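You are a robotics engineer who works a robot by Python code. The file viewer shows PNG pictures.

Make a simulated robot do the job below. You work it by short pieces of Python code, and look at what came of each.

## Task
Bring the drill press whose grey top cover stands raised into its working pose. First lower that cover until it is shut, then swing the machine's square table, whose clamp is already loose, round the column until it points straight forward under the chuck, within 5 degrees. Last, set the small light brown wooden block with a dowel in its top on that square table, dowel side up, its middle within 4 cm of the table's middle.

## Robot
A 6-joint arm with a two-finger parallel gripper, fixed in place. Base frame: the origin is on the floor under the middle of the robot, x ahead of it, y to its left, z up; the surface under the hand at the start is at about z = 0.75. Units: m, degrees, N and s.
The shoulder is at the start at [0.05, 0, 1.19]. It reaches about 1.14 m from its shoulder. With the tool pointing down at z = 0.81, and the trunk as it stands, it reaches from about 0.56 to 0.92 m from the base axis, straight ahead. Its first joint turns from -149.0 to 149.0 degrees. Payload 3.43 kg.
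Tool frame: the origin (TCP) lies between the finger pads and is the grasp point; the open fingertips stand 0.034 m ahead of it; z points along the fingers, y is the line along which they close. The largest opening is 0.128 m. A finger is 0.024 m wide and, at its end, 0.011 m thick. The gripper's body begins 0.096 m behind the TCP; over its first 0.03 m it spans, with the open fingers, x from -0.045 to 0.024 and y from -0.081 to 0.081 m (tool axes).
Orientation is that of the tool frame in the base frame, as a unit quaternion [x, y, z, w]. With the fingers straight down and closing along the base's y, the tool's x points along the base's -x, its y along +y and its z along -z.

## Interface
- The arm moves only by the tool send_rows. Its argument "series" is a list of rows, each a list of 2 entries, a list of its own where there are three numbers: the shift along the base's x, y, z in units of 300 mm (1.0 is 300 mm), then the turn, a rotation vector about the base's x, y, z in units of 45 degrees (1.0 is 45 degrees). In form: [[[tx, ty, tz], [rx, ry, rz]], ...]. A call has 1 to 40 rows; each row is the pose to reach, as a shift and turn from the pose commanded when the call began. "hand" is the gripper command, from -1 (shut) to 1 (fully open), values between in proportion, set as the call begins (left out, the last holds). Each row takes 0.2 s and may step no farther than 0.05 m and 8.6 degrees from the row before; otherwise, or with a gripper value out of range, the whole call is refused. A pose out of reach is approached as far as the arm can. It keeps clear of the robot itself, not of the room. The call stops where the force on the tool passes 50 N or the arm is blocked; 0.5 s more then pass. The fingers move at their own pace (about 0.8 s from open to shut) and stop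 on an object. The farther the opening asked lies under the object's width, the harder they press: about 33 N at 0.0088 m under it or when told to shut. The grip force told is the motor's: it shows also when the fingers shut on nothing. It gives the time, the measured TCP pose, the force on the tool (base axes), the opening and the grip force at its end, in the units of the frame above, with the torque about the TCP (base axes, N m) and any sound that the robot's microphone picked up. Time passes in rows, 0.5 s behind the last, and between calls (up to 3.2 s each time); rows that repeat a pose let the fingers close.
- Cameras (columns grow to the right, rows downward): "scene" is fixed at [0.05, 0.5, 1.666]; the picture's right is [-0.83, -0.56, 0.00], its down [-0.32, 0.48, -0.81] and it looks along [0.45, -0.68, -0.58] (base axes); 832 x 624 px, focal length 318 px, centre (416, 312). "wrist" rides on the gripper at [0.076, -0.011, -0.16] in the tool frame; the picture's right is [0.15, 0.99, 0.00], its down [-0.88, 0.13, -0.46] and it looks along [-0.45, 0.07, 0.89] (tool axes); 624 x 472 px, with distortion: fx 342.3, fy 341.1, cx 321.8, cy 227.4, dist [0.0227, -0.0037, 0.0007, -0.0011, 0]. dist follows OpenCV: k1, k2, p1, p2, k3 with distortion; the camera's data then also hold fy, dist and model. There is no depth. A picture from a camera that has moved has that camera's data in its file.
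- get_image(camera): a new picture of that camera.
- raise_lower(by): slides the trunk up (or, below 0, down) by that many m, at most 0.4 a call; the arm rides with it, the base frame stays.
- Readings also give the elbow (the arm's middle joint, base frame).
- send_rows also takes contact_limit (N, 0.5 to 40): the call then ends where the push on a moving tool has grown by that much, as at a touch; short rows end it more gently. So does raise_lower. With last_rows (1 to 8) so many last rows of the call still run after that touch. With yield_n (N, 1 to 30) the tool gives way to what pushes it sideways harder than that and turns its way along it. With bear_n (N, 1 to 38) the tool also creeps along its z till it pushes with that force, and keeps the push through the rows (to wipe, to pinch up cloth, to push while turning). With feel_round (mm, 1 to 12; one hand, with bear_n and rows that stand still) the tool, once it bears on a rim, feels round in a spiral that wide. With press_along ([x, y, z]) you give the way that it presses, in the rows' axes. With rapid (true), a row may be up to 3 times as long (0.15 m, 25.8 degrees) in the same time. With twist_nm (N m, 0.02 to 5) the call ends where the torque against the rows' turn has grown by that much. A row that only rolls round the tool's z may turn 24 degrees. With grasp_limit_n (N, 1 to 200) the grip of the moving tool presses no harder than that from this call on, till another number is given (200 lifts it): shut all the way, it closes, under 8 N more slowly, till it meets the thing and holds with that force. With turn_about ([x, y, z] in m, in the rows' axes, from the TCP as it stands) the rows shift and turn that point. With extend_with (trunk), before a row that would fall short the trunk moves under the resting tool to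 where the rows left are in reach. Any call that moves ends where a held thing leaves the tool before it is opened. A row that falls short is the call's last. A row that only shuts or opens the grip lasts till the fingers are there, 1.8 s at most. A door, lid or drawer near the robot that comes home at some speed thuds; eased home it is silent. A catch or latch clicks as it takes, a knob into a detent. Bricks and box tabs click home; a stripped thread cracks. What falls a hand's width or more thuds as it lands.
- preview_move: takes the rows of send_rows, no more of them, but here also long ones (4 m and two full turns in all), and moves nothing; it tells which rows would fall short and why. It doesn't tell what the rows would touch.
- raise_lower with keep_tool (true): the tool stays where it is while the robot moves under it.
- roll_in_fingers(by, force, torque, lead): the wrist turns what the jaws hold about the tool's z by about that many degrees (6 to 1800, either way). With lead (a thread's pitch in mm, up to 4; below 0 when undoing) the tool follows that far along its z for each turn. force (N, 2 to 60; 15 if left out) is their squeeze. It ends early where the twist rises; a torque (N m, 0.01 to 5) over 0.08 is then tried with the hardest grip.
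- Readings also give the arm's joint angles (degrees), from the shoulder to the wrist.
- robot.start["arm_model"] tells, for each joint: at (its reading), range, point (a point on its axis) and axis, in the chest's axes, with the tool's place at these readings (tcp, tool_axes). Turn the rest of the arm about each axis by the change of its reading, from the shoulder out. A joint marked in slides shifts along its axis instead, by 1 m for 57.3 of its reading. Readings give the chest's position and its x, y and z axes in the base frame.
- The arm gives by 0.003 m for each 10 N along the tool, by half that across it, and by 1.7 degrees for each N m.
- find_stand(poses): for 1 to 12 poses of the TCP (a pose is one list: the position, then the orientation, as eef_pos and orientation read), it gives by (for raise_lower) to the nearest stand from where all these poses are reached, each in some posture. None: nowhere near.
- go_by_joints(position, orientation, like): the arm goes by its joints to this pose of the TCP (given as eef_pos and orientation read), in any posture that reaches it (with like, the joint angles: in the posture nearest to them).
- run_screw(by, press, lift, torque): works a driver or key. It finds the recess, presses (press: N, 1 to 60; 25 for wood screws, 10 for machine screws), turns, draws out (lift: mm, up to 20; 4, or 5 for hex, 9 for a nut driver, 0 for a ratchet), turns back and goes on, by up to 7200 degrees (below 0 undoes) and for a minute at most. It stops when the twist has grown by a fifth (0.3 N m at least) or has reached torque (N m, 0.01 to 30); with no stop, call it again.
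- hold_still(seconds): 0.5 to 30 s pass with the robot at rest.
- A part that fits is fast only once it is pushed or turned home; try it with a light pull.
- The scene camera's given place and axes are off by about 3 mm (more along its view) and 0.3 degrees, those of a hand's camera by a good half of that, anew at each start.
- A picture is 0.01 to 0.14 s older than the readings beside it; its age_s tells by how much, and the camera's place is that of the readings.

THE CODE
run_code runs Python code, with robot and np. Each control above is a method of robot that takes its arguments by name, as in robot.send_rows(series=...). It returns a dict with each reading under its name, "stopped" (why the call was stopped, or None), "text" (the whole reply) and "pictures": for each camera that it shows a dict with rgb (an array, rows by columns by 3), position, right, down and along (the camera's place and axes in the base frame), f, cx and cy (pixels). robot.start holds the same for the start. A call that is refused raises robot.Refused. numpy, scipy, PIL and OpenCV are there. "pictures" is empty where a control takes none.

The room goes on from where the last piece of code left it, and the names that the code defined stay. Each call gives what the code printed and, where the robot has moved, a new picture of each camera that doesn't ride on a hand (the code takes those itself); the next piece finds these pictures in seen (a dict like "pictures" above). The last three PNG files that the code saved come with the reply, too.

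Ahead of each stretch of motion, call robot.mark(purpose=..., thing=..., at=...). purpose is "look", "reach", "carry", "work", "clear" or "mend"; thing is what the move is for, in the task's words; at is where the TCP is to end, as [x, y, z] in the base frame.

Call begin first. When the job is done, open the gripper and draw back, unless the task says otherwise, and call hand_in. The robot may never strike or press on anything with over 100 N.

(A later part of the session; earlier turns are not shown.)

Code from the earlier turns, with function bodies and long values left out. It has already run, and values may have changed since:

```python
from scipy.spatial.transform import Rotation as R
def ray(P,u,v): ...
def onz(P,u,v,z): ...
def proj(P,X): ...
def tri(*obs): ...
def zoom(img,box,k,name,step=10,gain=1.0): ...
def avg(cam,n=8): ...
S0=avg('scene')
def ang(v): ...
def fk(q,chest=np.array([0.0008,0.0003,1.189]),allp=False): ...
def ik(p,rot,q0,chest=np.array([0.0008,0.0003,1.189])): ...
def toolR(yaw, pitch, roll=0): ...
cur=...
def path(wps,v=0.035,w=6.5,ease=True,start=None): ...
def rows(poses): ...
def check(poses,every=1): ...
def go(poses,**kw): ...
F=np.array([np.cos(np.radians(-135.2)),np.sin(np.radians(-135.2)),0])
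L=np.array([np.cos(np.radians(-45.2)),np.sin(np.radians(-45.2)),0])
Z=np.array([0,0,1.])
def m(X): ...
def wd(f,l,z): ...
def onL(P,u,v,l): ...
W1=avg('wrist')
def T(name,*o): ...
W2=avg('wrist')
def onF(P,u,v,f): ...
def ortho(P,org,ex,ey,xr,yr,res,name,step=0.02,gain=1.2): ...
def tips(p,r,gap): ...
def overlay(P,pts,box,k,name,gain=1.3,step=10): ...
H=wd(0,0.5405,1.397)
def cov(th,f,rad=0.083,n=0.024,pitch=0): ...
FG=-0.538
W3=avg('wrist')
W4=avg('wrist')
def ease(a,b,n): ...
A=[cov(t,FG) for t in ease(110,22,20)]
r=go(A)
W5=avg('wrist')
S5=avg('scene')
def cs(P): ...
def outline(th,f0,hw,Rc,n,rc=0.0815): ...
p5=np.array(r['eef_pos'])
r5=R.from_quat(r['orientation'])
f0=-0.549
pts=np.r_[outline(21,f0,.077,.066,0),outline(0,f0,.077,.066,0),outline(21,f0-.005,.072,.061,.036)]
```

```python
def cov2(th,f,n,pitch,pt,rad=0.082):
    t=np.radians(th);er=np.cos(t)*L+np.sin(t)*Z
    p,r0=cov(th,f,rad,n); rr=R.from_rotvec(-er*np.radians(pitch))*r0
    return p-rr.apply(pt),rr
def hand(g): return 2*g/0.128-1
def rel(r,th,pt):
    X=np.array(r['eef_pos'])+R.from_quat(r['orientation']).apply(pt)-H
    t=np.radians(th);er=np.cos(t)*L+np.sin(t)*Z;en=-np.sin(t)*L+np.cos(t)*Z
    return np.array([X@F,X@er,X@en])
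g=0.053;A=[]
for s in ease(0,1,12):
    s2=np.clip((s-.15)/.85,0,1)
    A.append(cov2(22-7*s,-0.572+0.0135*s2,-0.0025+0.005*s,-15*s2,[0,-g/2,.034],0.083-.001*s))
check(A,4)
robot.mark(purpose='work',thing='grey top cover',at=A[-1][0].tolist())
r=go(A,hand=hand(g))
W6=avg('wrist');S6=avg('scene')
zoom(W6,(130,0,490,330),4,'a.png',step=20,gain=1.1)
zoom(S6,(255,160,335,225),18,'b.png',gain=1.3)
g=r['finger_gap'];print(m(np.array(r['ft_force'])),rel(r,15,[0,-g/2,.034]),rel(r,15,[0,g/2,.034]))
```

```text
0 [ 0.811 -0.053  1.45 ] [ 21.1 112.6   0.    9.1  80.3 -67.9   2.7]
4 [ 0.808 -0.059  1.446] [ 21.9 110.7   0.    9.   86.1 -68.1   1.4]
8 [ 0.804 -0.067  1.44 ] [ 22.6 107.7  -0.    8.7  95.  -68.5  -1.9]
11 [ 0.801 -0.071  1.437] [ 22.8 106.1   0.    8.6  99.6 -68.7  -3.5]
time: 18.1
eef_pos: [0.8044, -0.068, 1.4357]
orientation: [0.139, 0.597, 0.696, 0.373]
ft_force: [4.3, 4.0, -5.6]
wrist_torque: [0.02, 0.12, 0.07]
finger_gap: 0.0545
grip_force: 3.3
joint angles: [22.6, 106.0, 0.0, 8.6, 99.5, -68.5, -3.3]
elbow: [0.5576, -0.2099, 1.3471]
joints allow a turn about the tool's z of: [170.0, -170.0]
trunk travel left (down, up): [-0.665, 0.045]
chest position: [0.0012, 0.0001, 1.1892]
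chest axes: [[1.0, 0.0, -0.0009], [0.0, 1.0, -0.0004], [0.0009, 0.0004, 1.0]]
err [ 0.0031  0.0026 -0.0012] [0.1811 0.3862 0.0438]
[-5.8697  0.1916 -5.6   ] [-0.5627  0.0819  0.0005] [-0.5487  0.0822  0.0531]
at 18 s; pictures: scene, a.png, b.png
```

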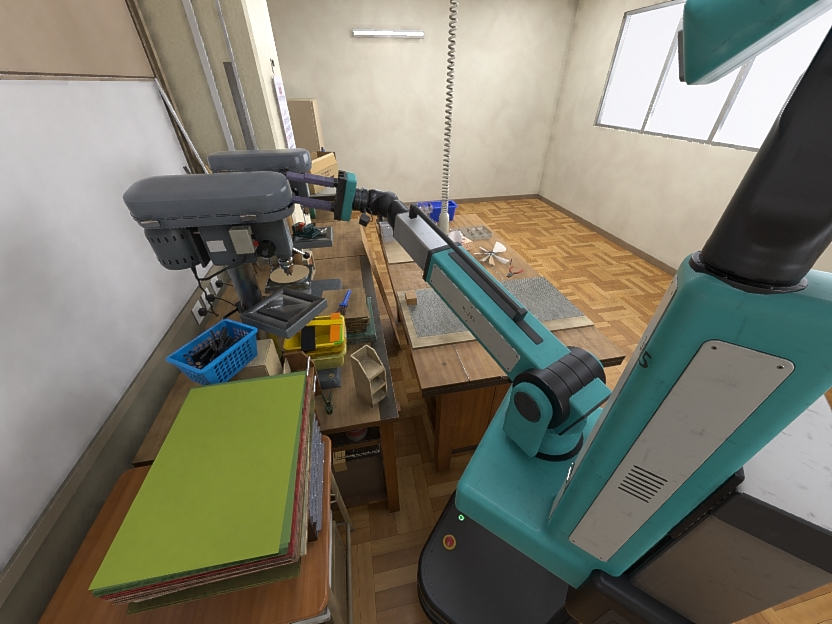

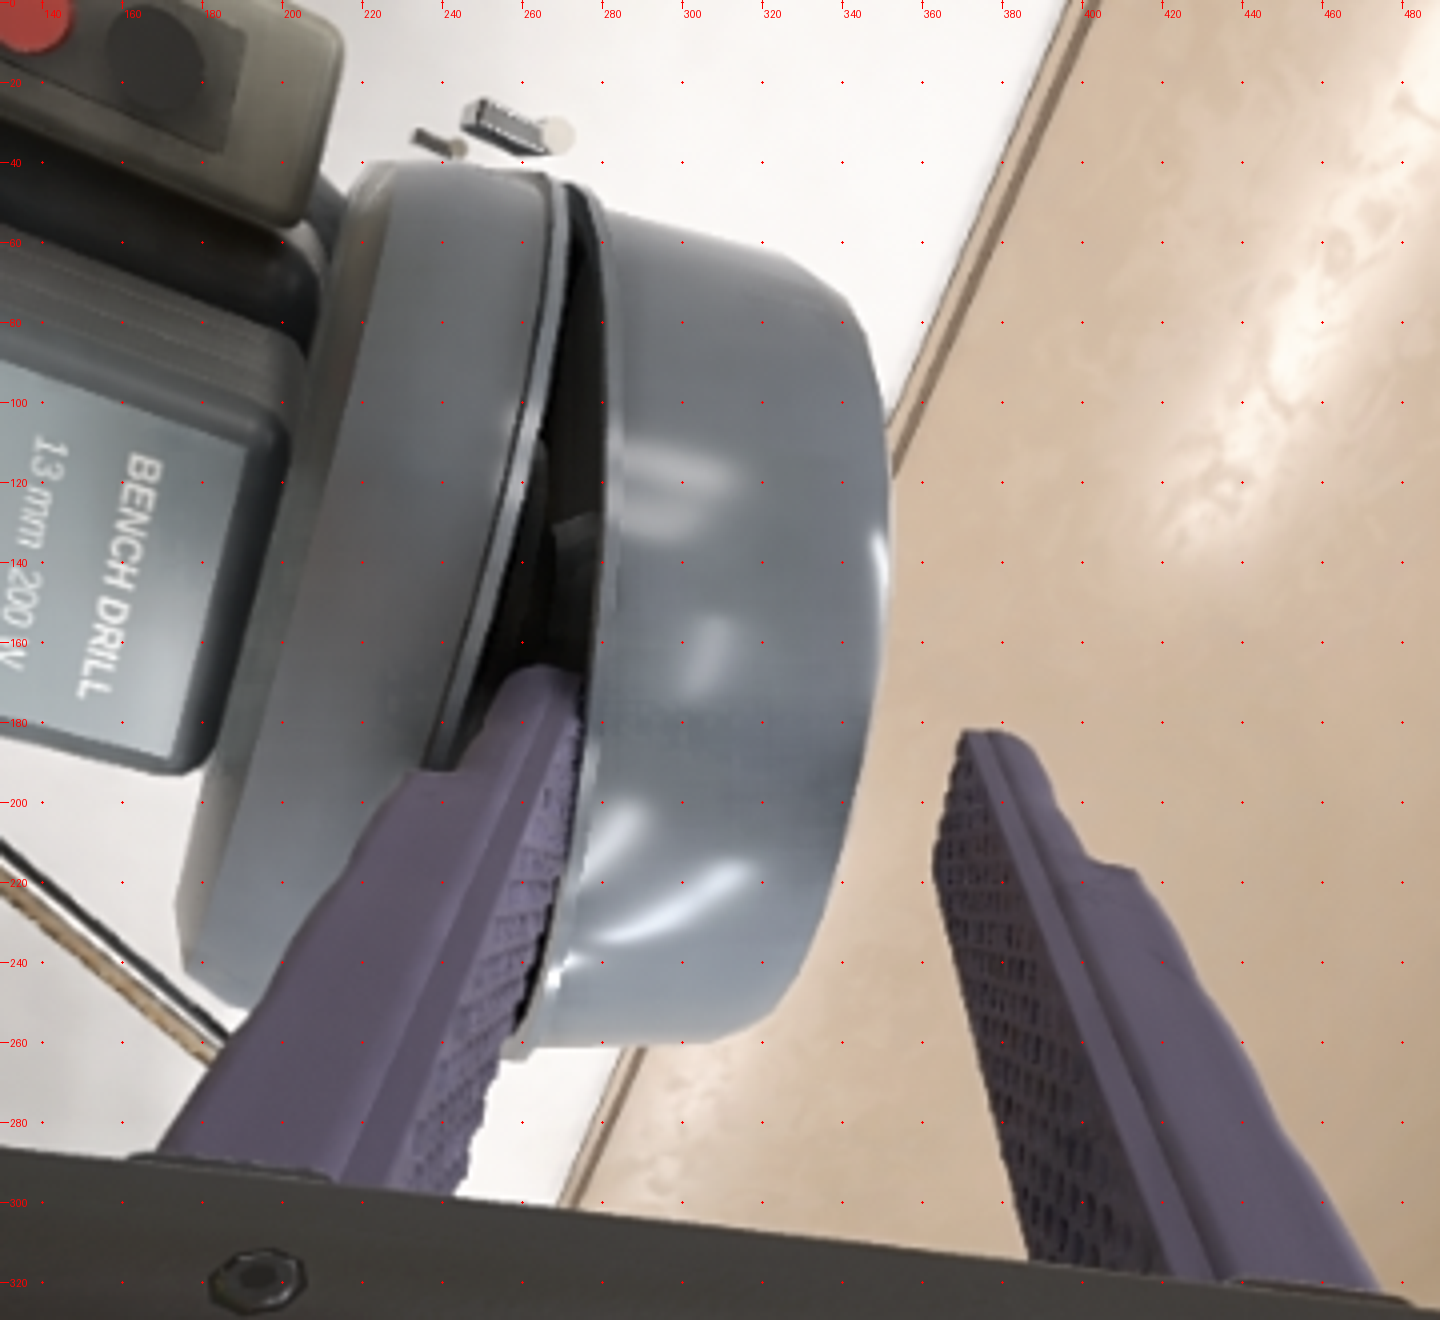

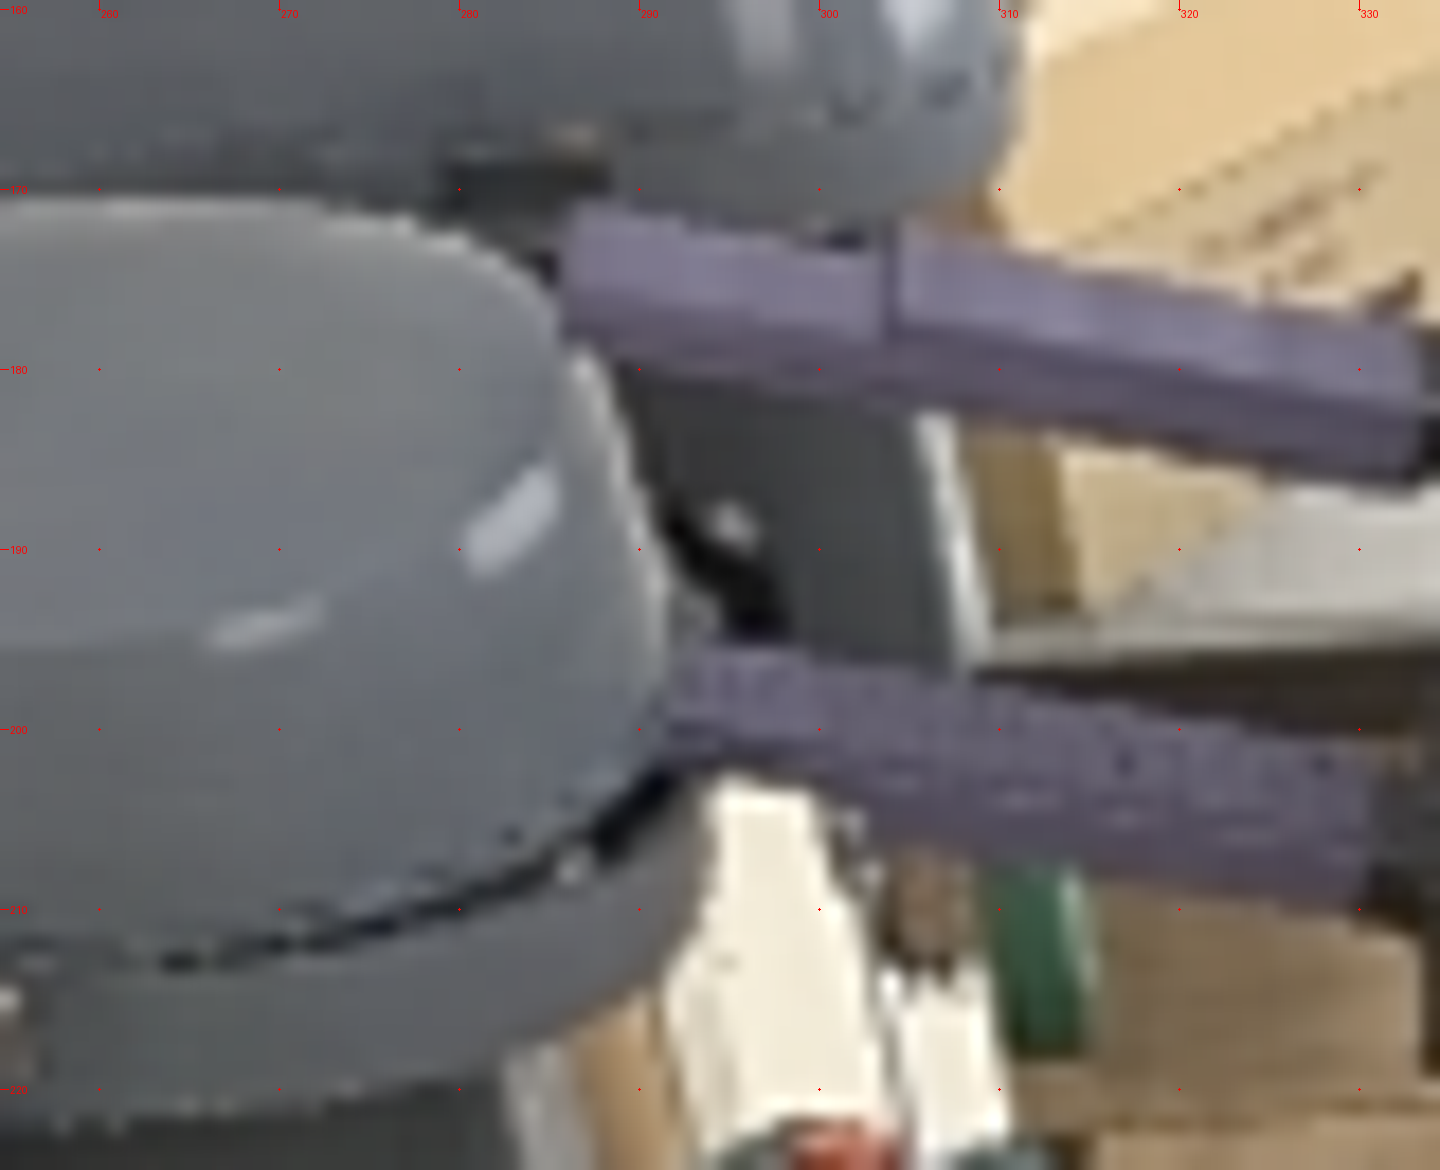

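```python
A=[]
for sf,sg in zip([.5,.9,1,1,1,1,1],[.03,.15,.35,.6,.82,.95,1]):
    gg=0.053+(0.024-0.053)*sg
    A.append(cov2(15,-0.5585+0.005*sf,0.002,-15,[0,-gg/2,.034]))
robot.mark(purpose='work',thing='grey top cover',at=A[-1][0].tolist())
r=go(A,hand=hand(0.024))
W7=avg('wrist');S7=avg('scene')
zoom(W7,(180,80,420,300),6,'a.png',step=20,gain=1.1)
zoom(S7,(255,160,335,225),18,'b.png',gain=1.3)
g=r['finger_gap'];print(m(np.array(r['ft_force'])),rel(r,15,[0,-g/2,.034]),rel(r,15,[0,g/2,.034]))
```

```text
time: 20.2
eef_pos: [0.8038, -0.0731, 1.4224]
orientation: [0.139, 0.599, 0.694, 0.373]
ft_force: [0.5, 4.4, -7.2]
wrist_torque: [-0.11, 0.22, 0.09]
finger_gap: 0.0358
grip_force: 7.1
joint angles: [23.0, 104.9, 0.0, 8.6, 99.7, -69.1, -4.2]
elbow: [0.5533, -0.2149, 1.3343]
joints allow a turn about the tool's z of: [170.0, -160.0]
trunk travel left (down, up): [-0.665, 0.045]
chest position: [0.0004, 0.0008, 1.1894]
chest axes: [[1.0, 0.0, -0.0004], [0.0, 1.0, -0.0003], [0.0004, 0.0003, 1.0]]
err [ 0.0008  0.0011 -0.0005] [-0.1153  0.5037 -0.0111]
[-3.4552 -2.7698 -7.2   ] [-0.5563  0.0816 -0.0044] [-0.5472  0.0818  0.0303]
at 21 s; pictures: scene, a.png, b.png
```

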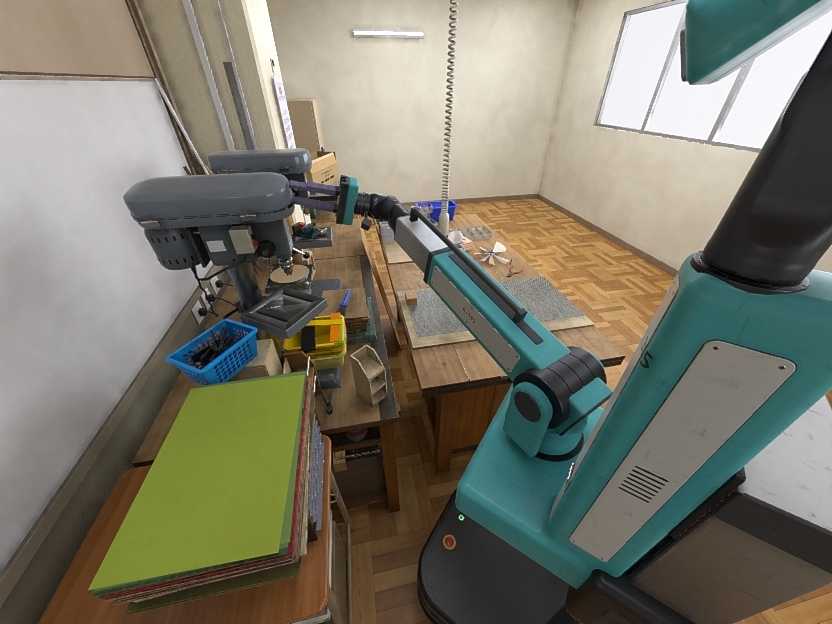

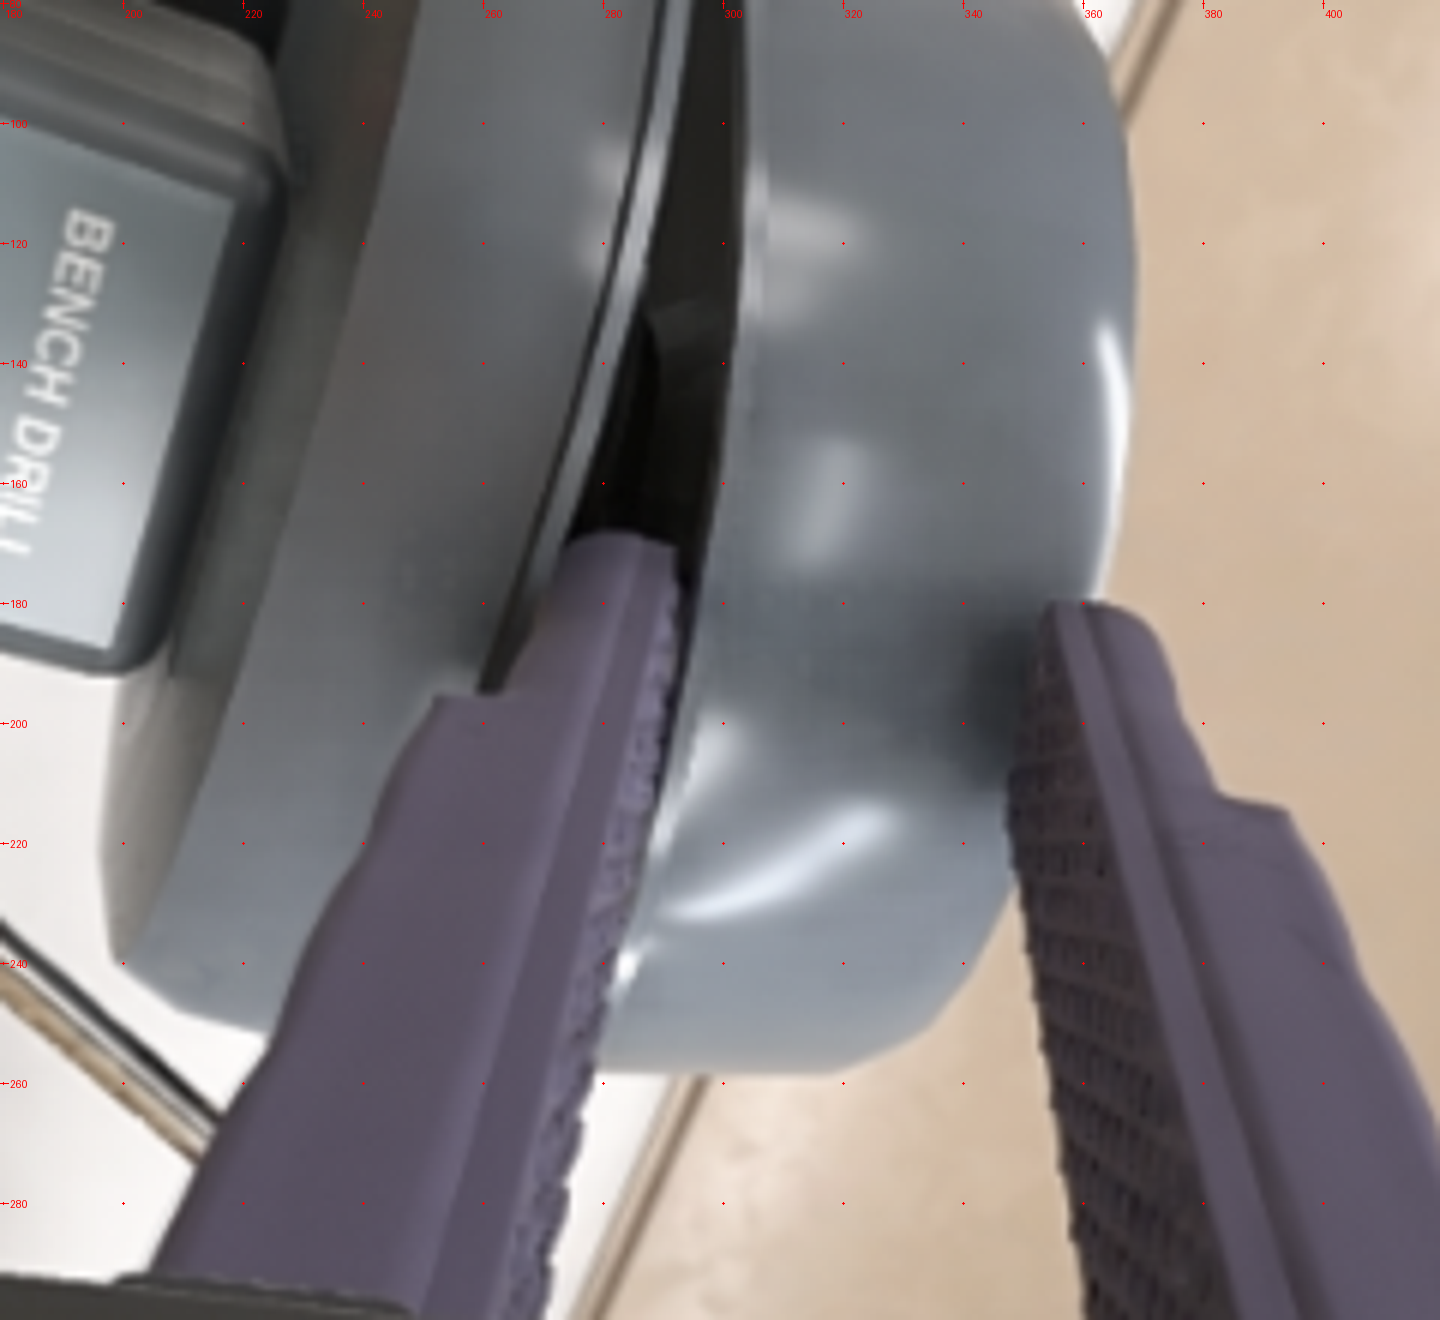

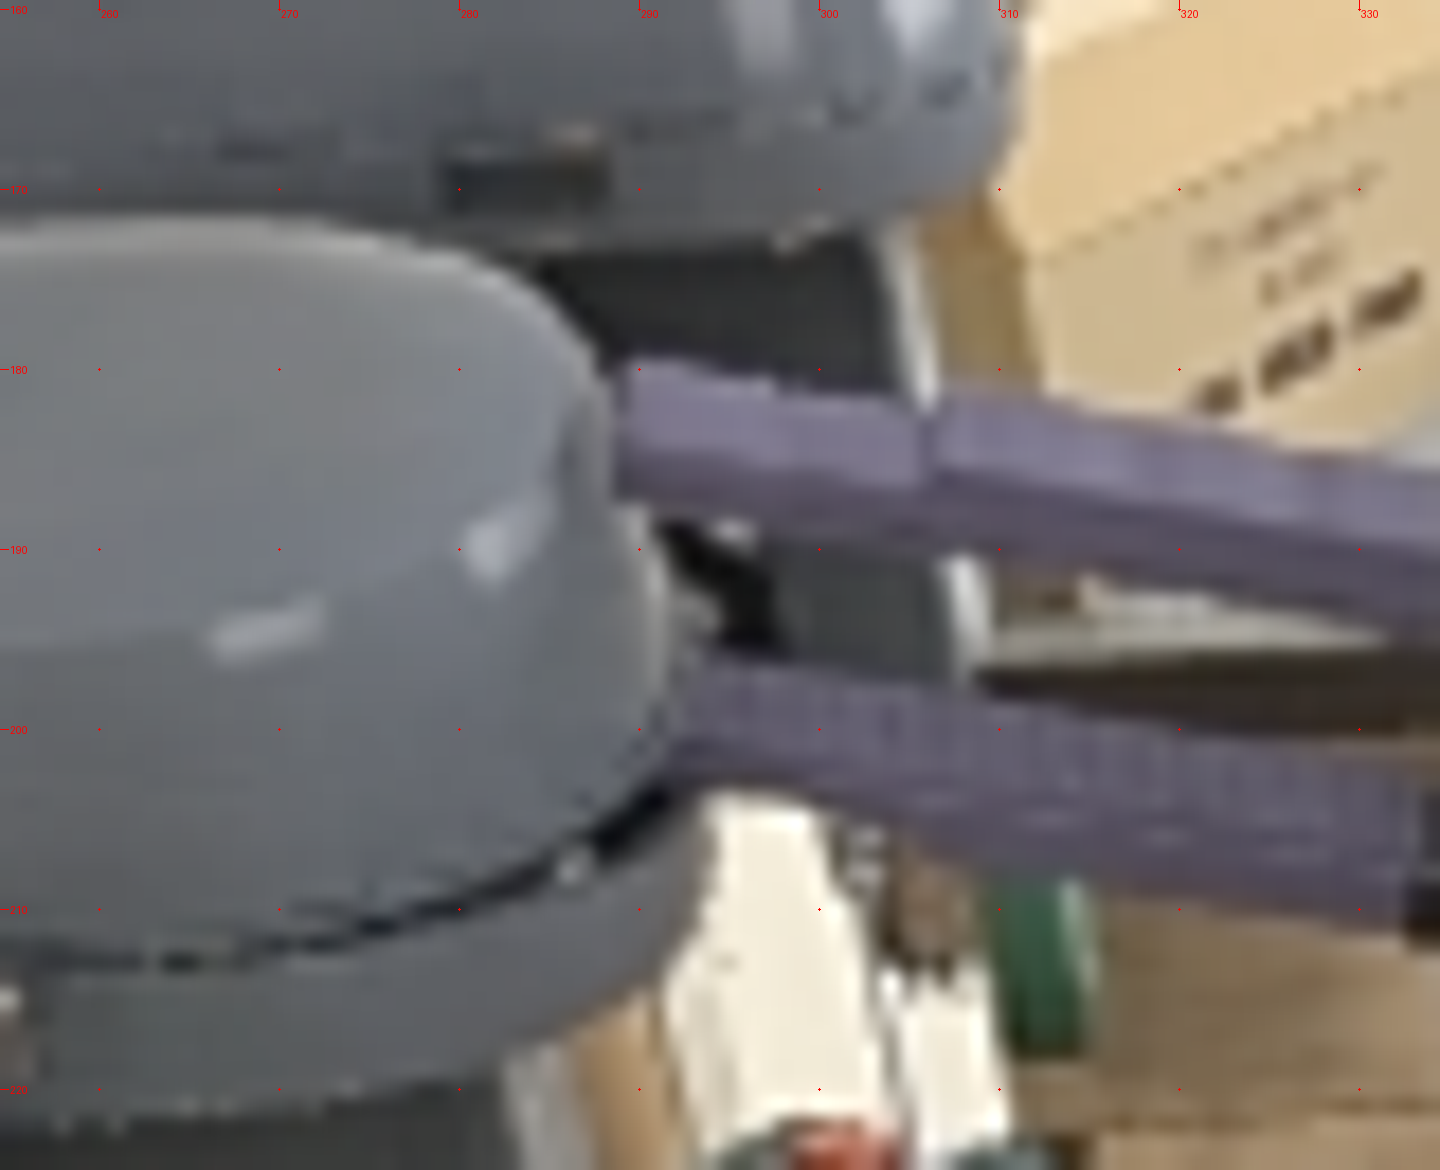

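```python
A=[]
for s,df in zip([.1,.3,.6,.9,1,1,1,1],[0,0,0,0,.002,.005,.008,.010]):
    A.append(cov2(15-3*s,-0.5535-df,0.002,-15,[0,-0.012,.034]))
robot.mark(purpose='work',thing='grey top cover',at=A[-1][0].tolist())
r=go(A,hand=hand(0.025),grasp_limit_n=25)
W8=avg('wrist');S8=avg('scene')
zoom(W8,(180,80,420,300),6,'a.png',step=20,gain=1.1)
zoom(S8,(255,160,335,225),18,'b.png',gain=1.3)
g=r['finger_gap'];print(m(np.array(r['ft_force'])),m(np.array(r['wrist_torque'])),rel(r,12,[0,-g/2,.034]),rel(r,12,[0,g/2,.034]))
```

```text
time: 23.1
eef_pos: [0.8025, -0.0744, 1.4184]
orientation: [0.155, 0.589, 0.705, 0.363]
ft_force: [-14.5, -11.4, -6.8]
wrist_torque: [0.13, -0.09, -0.02]
finger_gap: 0.0264
grip_force: 6.1
joint angles: [22.7, 104.3, 0.0, 8.4, 100.4, -68.1, -2.6]
elbow: [0.5558, -0.2109, 1.3329]
joints allow a turn about the tool's z of: [170.0, -170.0]
trunk travel left (down, up): [-0.665, 0.045]
chest position: [-0.0018, -0.0011, 1.1889]
chest axes: [[1.0, 0.0, 0.0013], [0.0, 1.0, 0.0015], [-0.0013, -0.0015, 1.0]]
err [-0.0085 -0.0064 -0.0003] [ 0.1513 -0.2529  0.0012]
[18.3216 -2.1281 -6.8   ] [-0.0288  0.1555 -0.02  ] [-0.5533  0.0806  0.001 ] [-0.5463  0.0805  0.0265]
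at 23 s; pictures: scene, a.png, b.png
```

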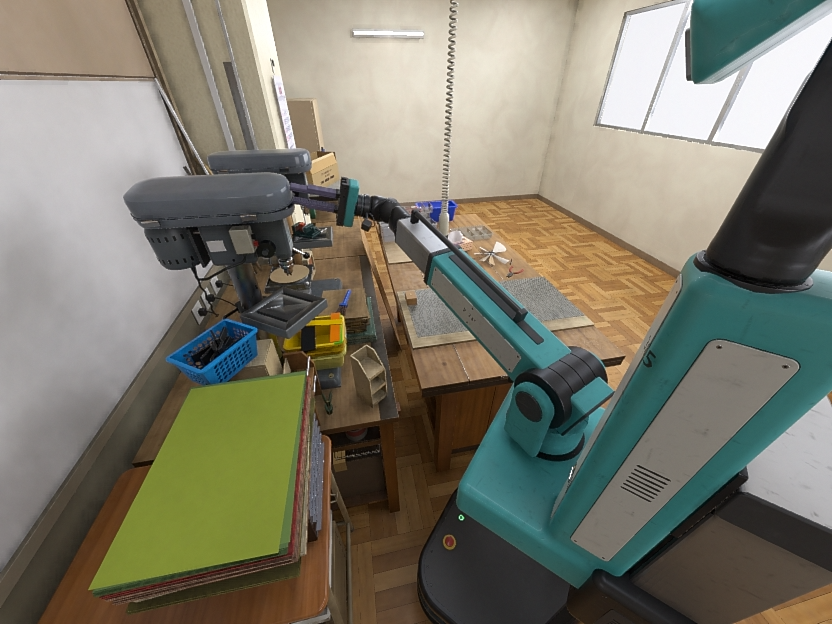

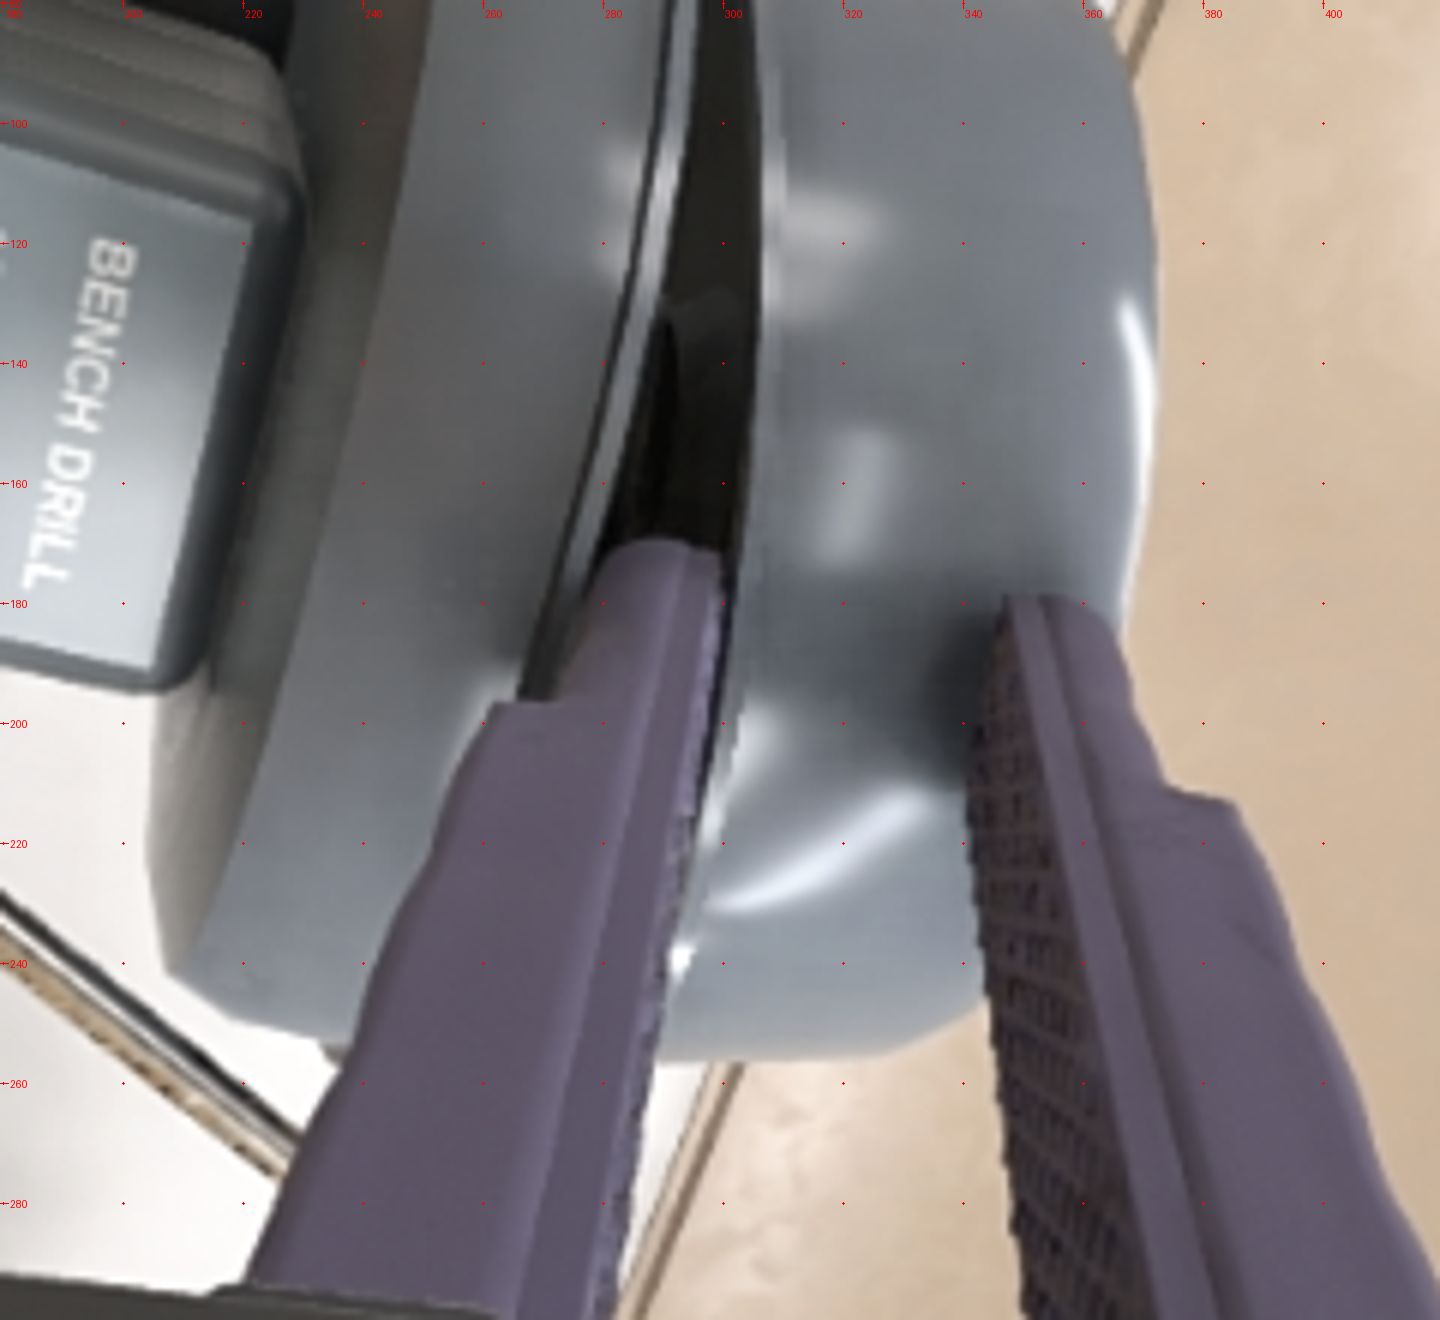

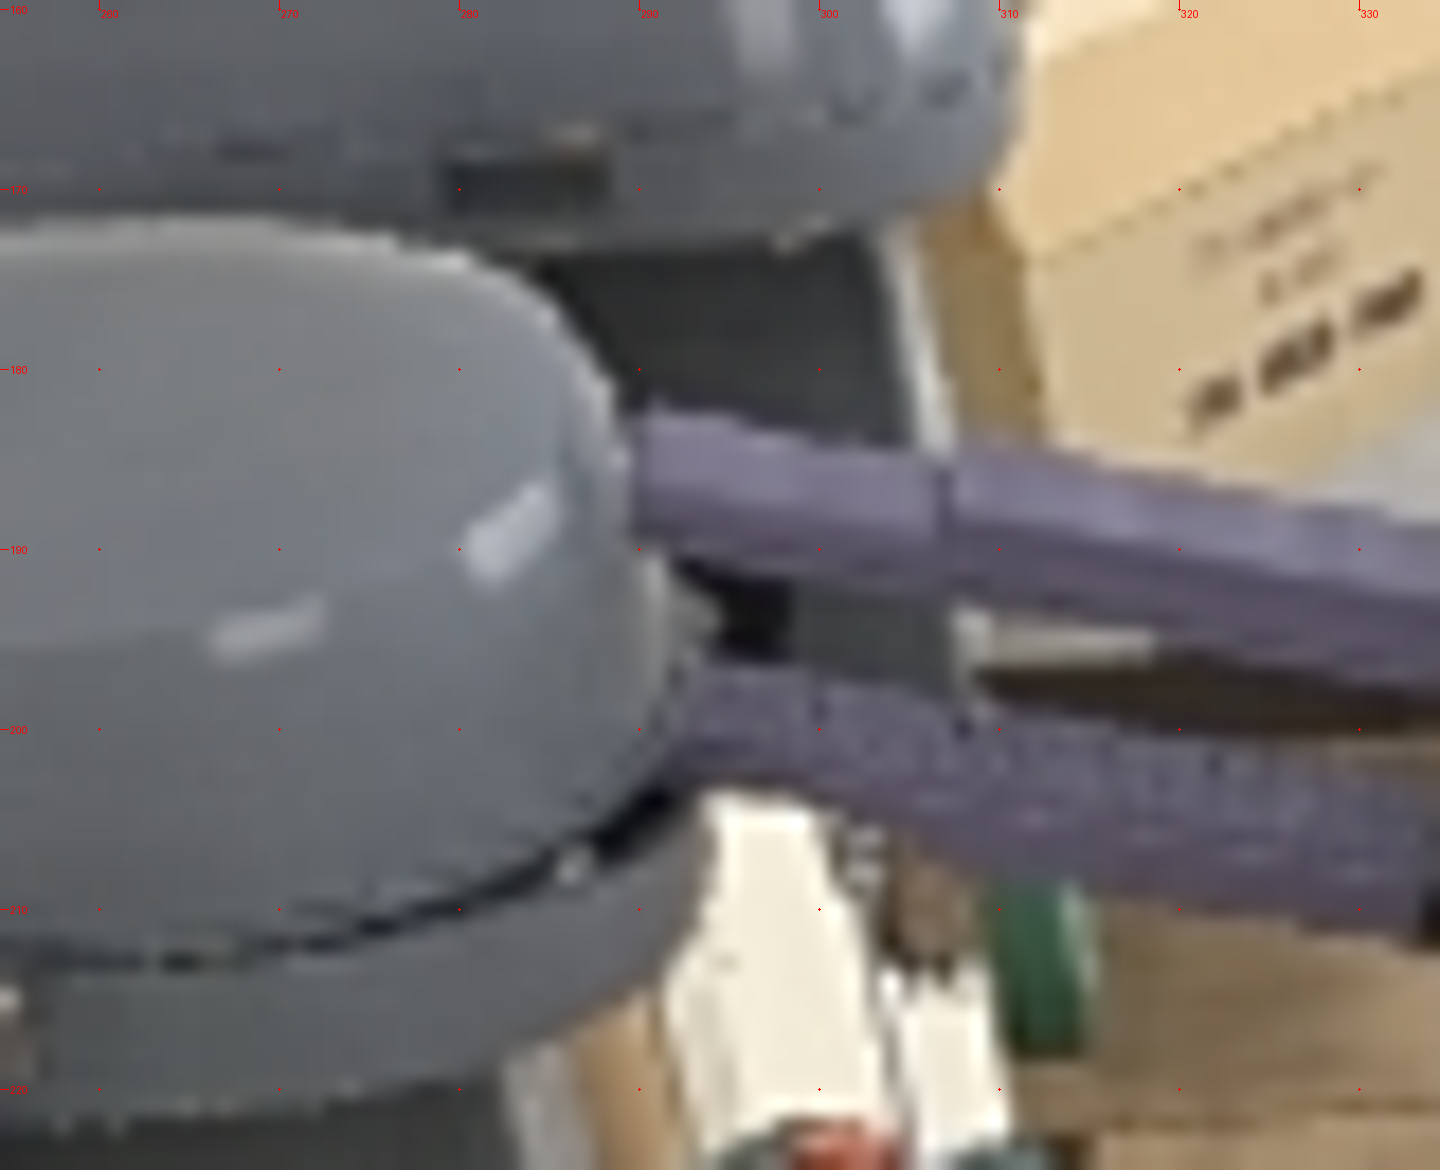

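```python
g=0.026
c=rel({'eef_pos':cur['p'],'orientation':cur['r'].as_quat()},12,[0,g/2,.034]);print(c)
A=[]
for pt in ease(-15,13,9):
    A.append(cov2(12,c[0]-0.001+0.007*np.sin(np.radians(max(pt,0))),c[2],pt,[0,g/2,.034],c[1]))
for th in ease(12,-1,9):
    A.append(cov2(th,c[0]-0.001+0.007*np.sin(np.radians(13)),c[2],13,[0,g/2,.034],c[1]))
robot.mark(purpose='work',thing='grey top cover',at=A[-1][0].tolist())
r=go(A)
W9=avg('wrist');S9=avg('scene')
zoom(W9,(130,0,490,330),4,'a.png',step=20,gain=1.1)
zoom(S9,(115,150,345,250),7,'b.png',gain=1.3)
g=r['finger_gap'];print(m(np.array(r['ft_force'])),m(np.array(r['wrist_torque'])),rel(r,0,[0,-g/2,.034]),rel(r,0,[0,g/2,.034]))
```

```text
[-0.557   0.082   0.0261]
time: 27.0
eef_pos: [0.7987, -0.0815, 1.4209]
orientation: [0.3, 0.716, 0.583, 0.237]
ft_force: [-15.7, -11.6, 4.3]
wrist_torque: [0.17, -0.48, 0.13]
finger_gap: 0.0249
grip_force: 0.0
joint angles: [23.2, 113.9, 0.0, 9.9, 69.5, -75.8, 29.5]
elbow: [0.5511, -0.215, 1.4292]
joints allow a turn about the tool's z of: [140.0, -200.0]
trunk travel left (down, up): [-0.665, 0.045]
chest position: [-0.0025, -0.0015, 1.1885]
chest axes: [[1.0, 0.0, 0.0024], [0.0, 1.0, 0.0014], [-0.0024, -0.0014, 1.0]]
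heard: click
err [-0.0094 -0.0062  0.0042] [ 0.4638 -1.0352  0.2028]
[19.314  -2.8317  4.3   ] [0.2176 0.4604 0.13  ] [-0.54    0.0798  0.0047] [-0.5451  0.08    0.029 ]
at 27 s; pictures: scene, a.png, b.png
```

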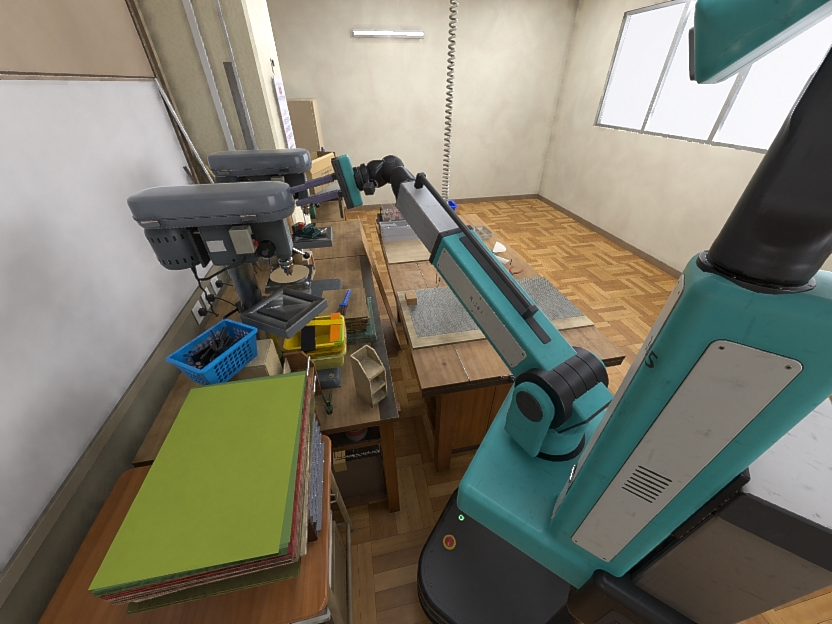

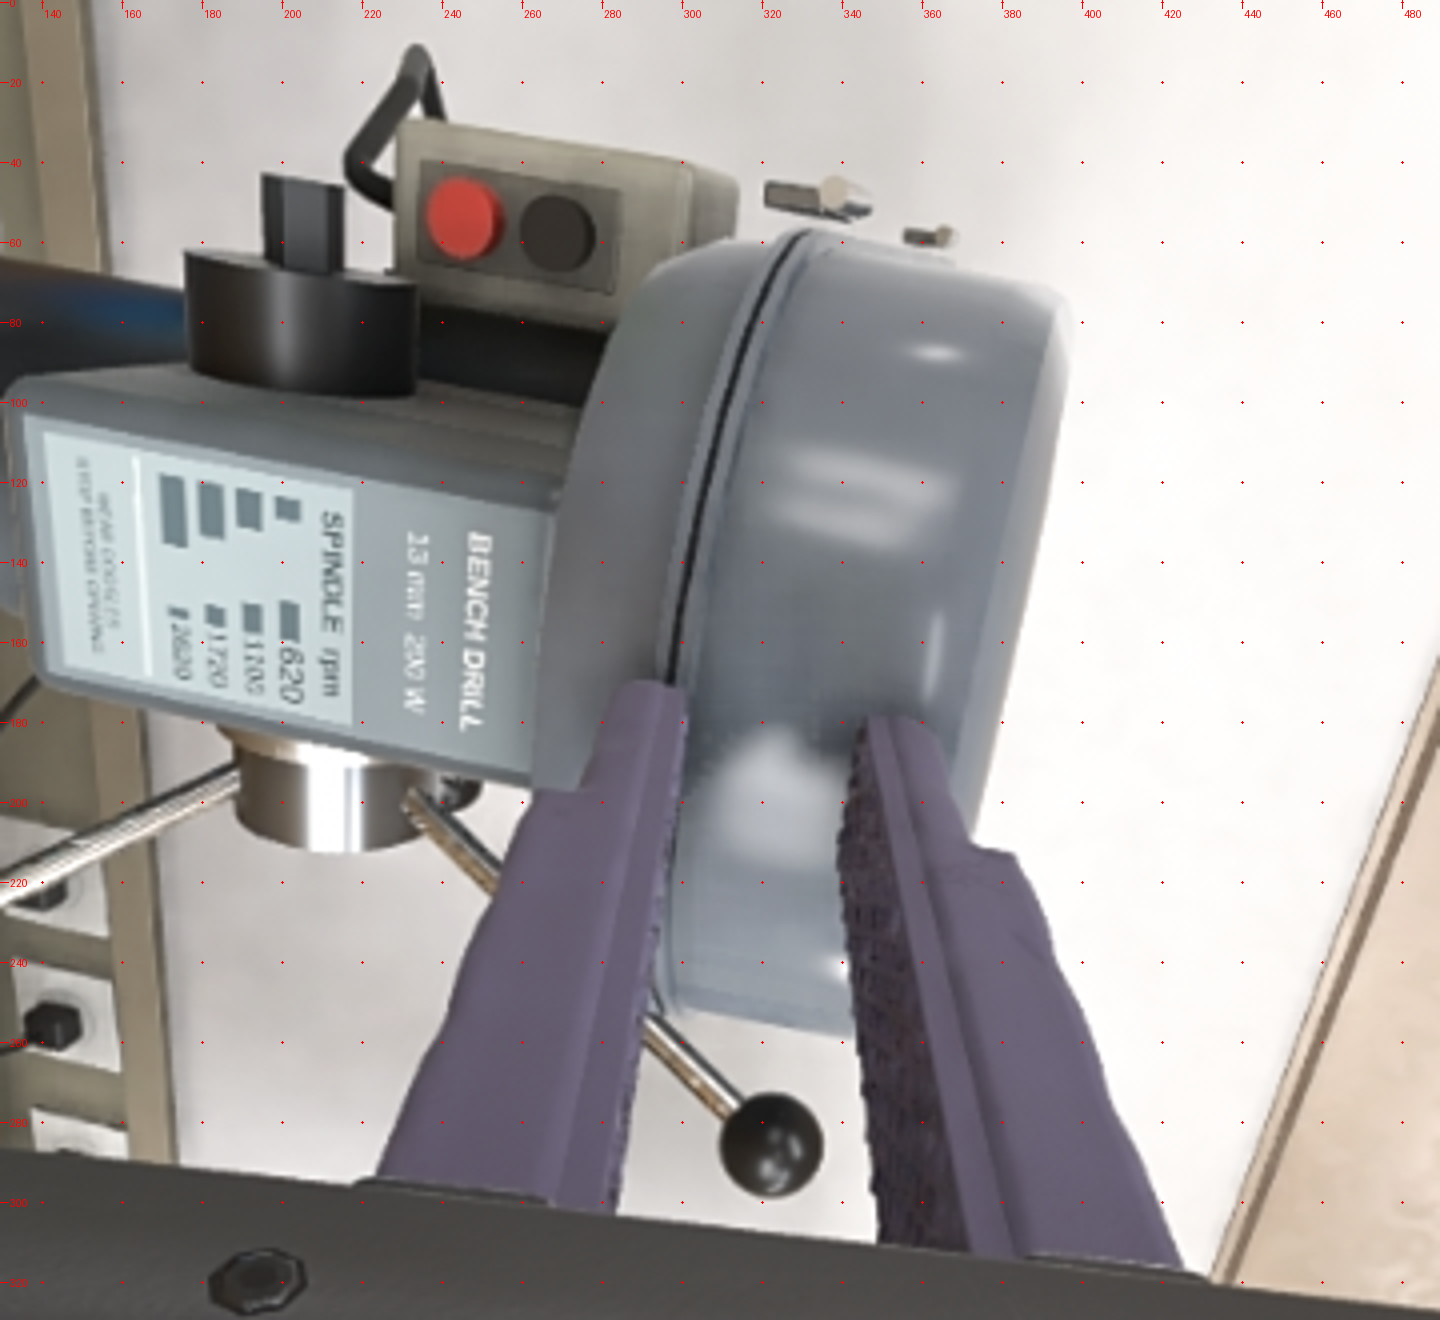

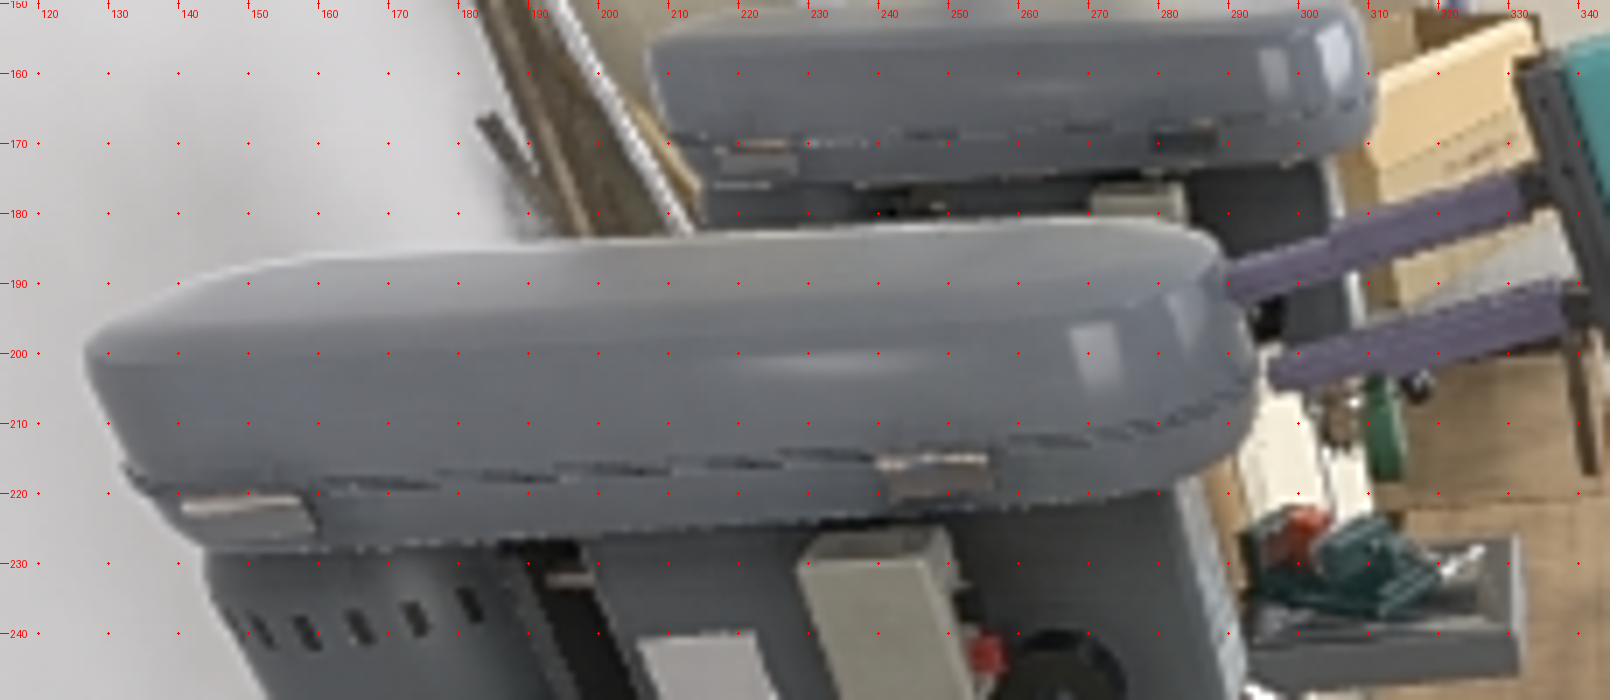

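```python
SC=cs(S0)
chuck=T('chuck',(SC,288.5,274.5),(W1,363.5,110))
wc=[(535,82),(460.5,11.5),(332.5,66),(414,108)]
TC=np.array([T('tc',(SC,*a),(W1,*b)) for a,b in zip([(285.8,330.3),(325.7,299),(282,287),(239.8,315.3)],wc)])
tcn=TC.mean(0);print(m(tcn),[(round(np.linalg.norm(TC[i]-TC[i-1]),3),round(ang(TC[i]-TC[i-1]),1)) for i in range(4)])
T('bottom corner',(SC,287.5,337.5),(W1,538,56))
T('hinge1',(W9,338,47.5),(W3,300,32),(W6,268.5,33));T('hinge2',(W9,365.5,58.5),(W3,308,40),(W6,244,36.3))
def vline(obs):
    A=[];b=[]
    for P,pa,pb in obs:
        o,d1=ray(P,*pa);_,d2=ray(P,*pb);d=d1[:2]/np.linalg.norm(d1[:2])+d2[:2]/np.linalg.norm(d2[:2]);n=np.array([-d[1],d[0]]);A.append(n);b.append(n@o[:2])
    return np.r_[np.linalg.lstsq(np.array(A),np.array(b),rcond=None)[0],0]
COL=vline([(SC,(233.5,285),(258.5,286)),(W1,(331,100),(373.5,100))]);print('col',COL,m(COL),'chuck dir',ang(chuck-COL),np.linalg.norm((chuck-COL)[:2]),'table dir',ang(tcn-COL),np.linalg.norm((tcn-COL)[:2]))
for z in(1.0,1.1,1.2):print('stack',m(onz(SC,305,374,z)),m(onz(SC,309,356,z)))
print('org bottom',m(onz(SC,372,406,.75)),[m(onz(SC,365.7,344.5,z)) for z in (.9,.95)])
```

```text
chuck [ 0.8711 -0.0125  1.1778] m [-0.6093  0.6227  1.1778] [0.0001, 0.0001]
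tc [0.724  0.1307 1.1144] m [-0.6058  0.4174  1.1144] [0.0002, 0.0002]
tc [ 0.7524 -0.0429  1.1127] m [-0.5037  0.5606  1.1127] [0.0007, 0.0007]
tc [ 0.9303 -0.0139  1.1119] m [-0.6503  0.6654  1.1119] [0.0007, 0.0007]
tc [0.8991 0.1588 1.1126] m [-0.7498  0.5208  1.1126] [0.0013, 0.0013]
[-0.6274  0.5411  1.1129] [(np.float64(0.177), np.float64(-170.9)), (np.float64(0.176), np.float64(-80.7)), (np.float64(0.18), np.float64(9.2)), (np.float64(0.176), np.float64(100.3))]
bottom corner [0.7261 0.1296 1.0847] m [-0.6065  0.4196  1.0847] [0.0022, 0.0022]
hinge1 [0.8277 0.0615 1.396 ] m [-0.6306  0.5396  1.396 ] [0.0006, 0.002, 0.0015]
hinge2 [0.9882 0.2164 1.3954] m [-0.8537  0.5428  1.3954] [0.0005, 0.0024, 0.0021]
col [0.9671 0.0799 0.    ] [-0.7425  0.6247  0.    ] chuck dir -136.04703868877957 0.13322765719262245 table dir -171.2070833793074 0.14228026331666663
stack [-0.5717  0.355   1.    ] [-0.566   0.4283  1.    ]
stack [-0.5441  0.2537  1.1   ] [-0.5393  0.316   1.1   ]
stack [-0.5165  0.1524  1.2   ] [-0.5125  0.2037  1.2   ]
org bottom [-0.398   0.4071  0.75  ] [array([-0.3959,  0.5631,  0.9   ]), array([-0.3954,  0.5055,  0.95  ])]
at 27 s; pictures: none, as the robot has not moved
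```

```python
COL=np.array([0.966,0.080,0]);A0=-170.8
def tab(a,rad=0.226,lat=0.04,z=1.098,back=0):
    t=np.radians(A0+a);er=np.array([np.cos(t),np.sin(t),0]);et=np.array([-er[1],er[0],0])
    rr=toolR(41+a,0,90)
    return COL+rad*er+lat*et+z*Z-back*rr.apply([0,0,1]),rr
print(m(tab(0)[0]),m(tab(0,back=.075)[0]),m(tab(35)[0]))
A=path([(wd(-0.475,0.618,1.415),toolR(44.8,12,91)),(wd(-0.435,0.57,1.26),toolR(45,6,90)),(tab(0,back=.07,z=1.104)[0],toolR(45,0,90))],v=0.038)
q=check(A+[tab(0,back=.04)]+[tab(a) for a in(0,10,20,35)],1)
print(robot.preview_move(series=rows(A+[tab(a) for a in(0,10,20,35)]))['text'])
```

```text
[-0.5348  0.5249  1.098 ] [-0.4599  0.5199  1.098 ] [-0.5154  0.6615  1.098 ]
0 [ 0.797 -0.086  1.417] [ 23.7 114.    0.    9.9  69.2 -76.4  30. ]
1 [ 0.775 -0.103  1.415] [ 26.  114.2  -0.    9.1  70.7 -78.   29.3]
2 [ 0.756 -0.104  1.403] [ 26.9 113.4  -0.    7.8  72.5 -78.   27.8]
3 [ 0.739 -0.103  1.371] [ 27.7 110.8   0.    6.1  74.6 -77.4  24.6]
4 [ 0.725 -0.101  1.328] [ 28.3 106.9   0.    4.5  77.  -76.6  20. ]
5 [ 0.714 -0.099  1.284] [ 28.7 102.5  -0.    3.3  79.5 -75.7  14.9]
6 [ 0.708 -0.097  1.247] [ 28.8  98.4  -0.    2.4  82.  -74.9  10.2]
7 [ 0.704 -0.089  1.212] [ 28.4  94.3   0.    1.7  84.4 -73.8   5.7]
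8 [ 0.7   -0.077  1.177] [ 27.5  90.1  -0.    1.1  87.  -72.5   1. ]
9 [ 0.698 -0.061  1.142] [ 26.1  85.7   0.    0.7  89.9 -71.1  -4. ]
10 [ 0.697 -0.048  1.116] [ 24.9  82.3  -0.    0.5  92.3 -70.   -8. ]
11 [ 0.696 -0.042  1.104] [ 24.3  80.8   0.    0.4  93.5 -69.5  -9.9]
12 [ 0.719 -0.022  1.098] [ 20.5  80.1  -0.    0.4  95.3 -62.  -11.2]
13 [0.749 0.004 1.098] [ 16.8  80.5  -0.    1.5  96.  -58.3 -11.2]
14 [ 0.766 -0.032  1.098] [ 21.5  81.5  -0.    5.3  92.7 -72.7  -8.9]
15 [ 0.788 -0.065  1.098] [ 24.2  82.4   0.    9.6  90.6 -85.2  -7.6]
16 [ 0.832 -0.106  1.098] [  25.4   83.6   -0.    16.5   88.7 -101.3   -6.6]
every row is in reach
at 27 s; pictures: scene
```

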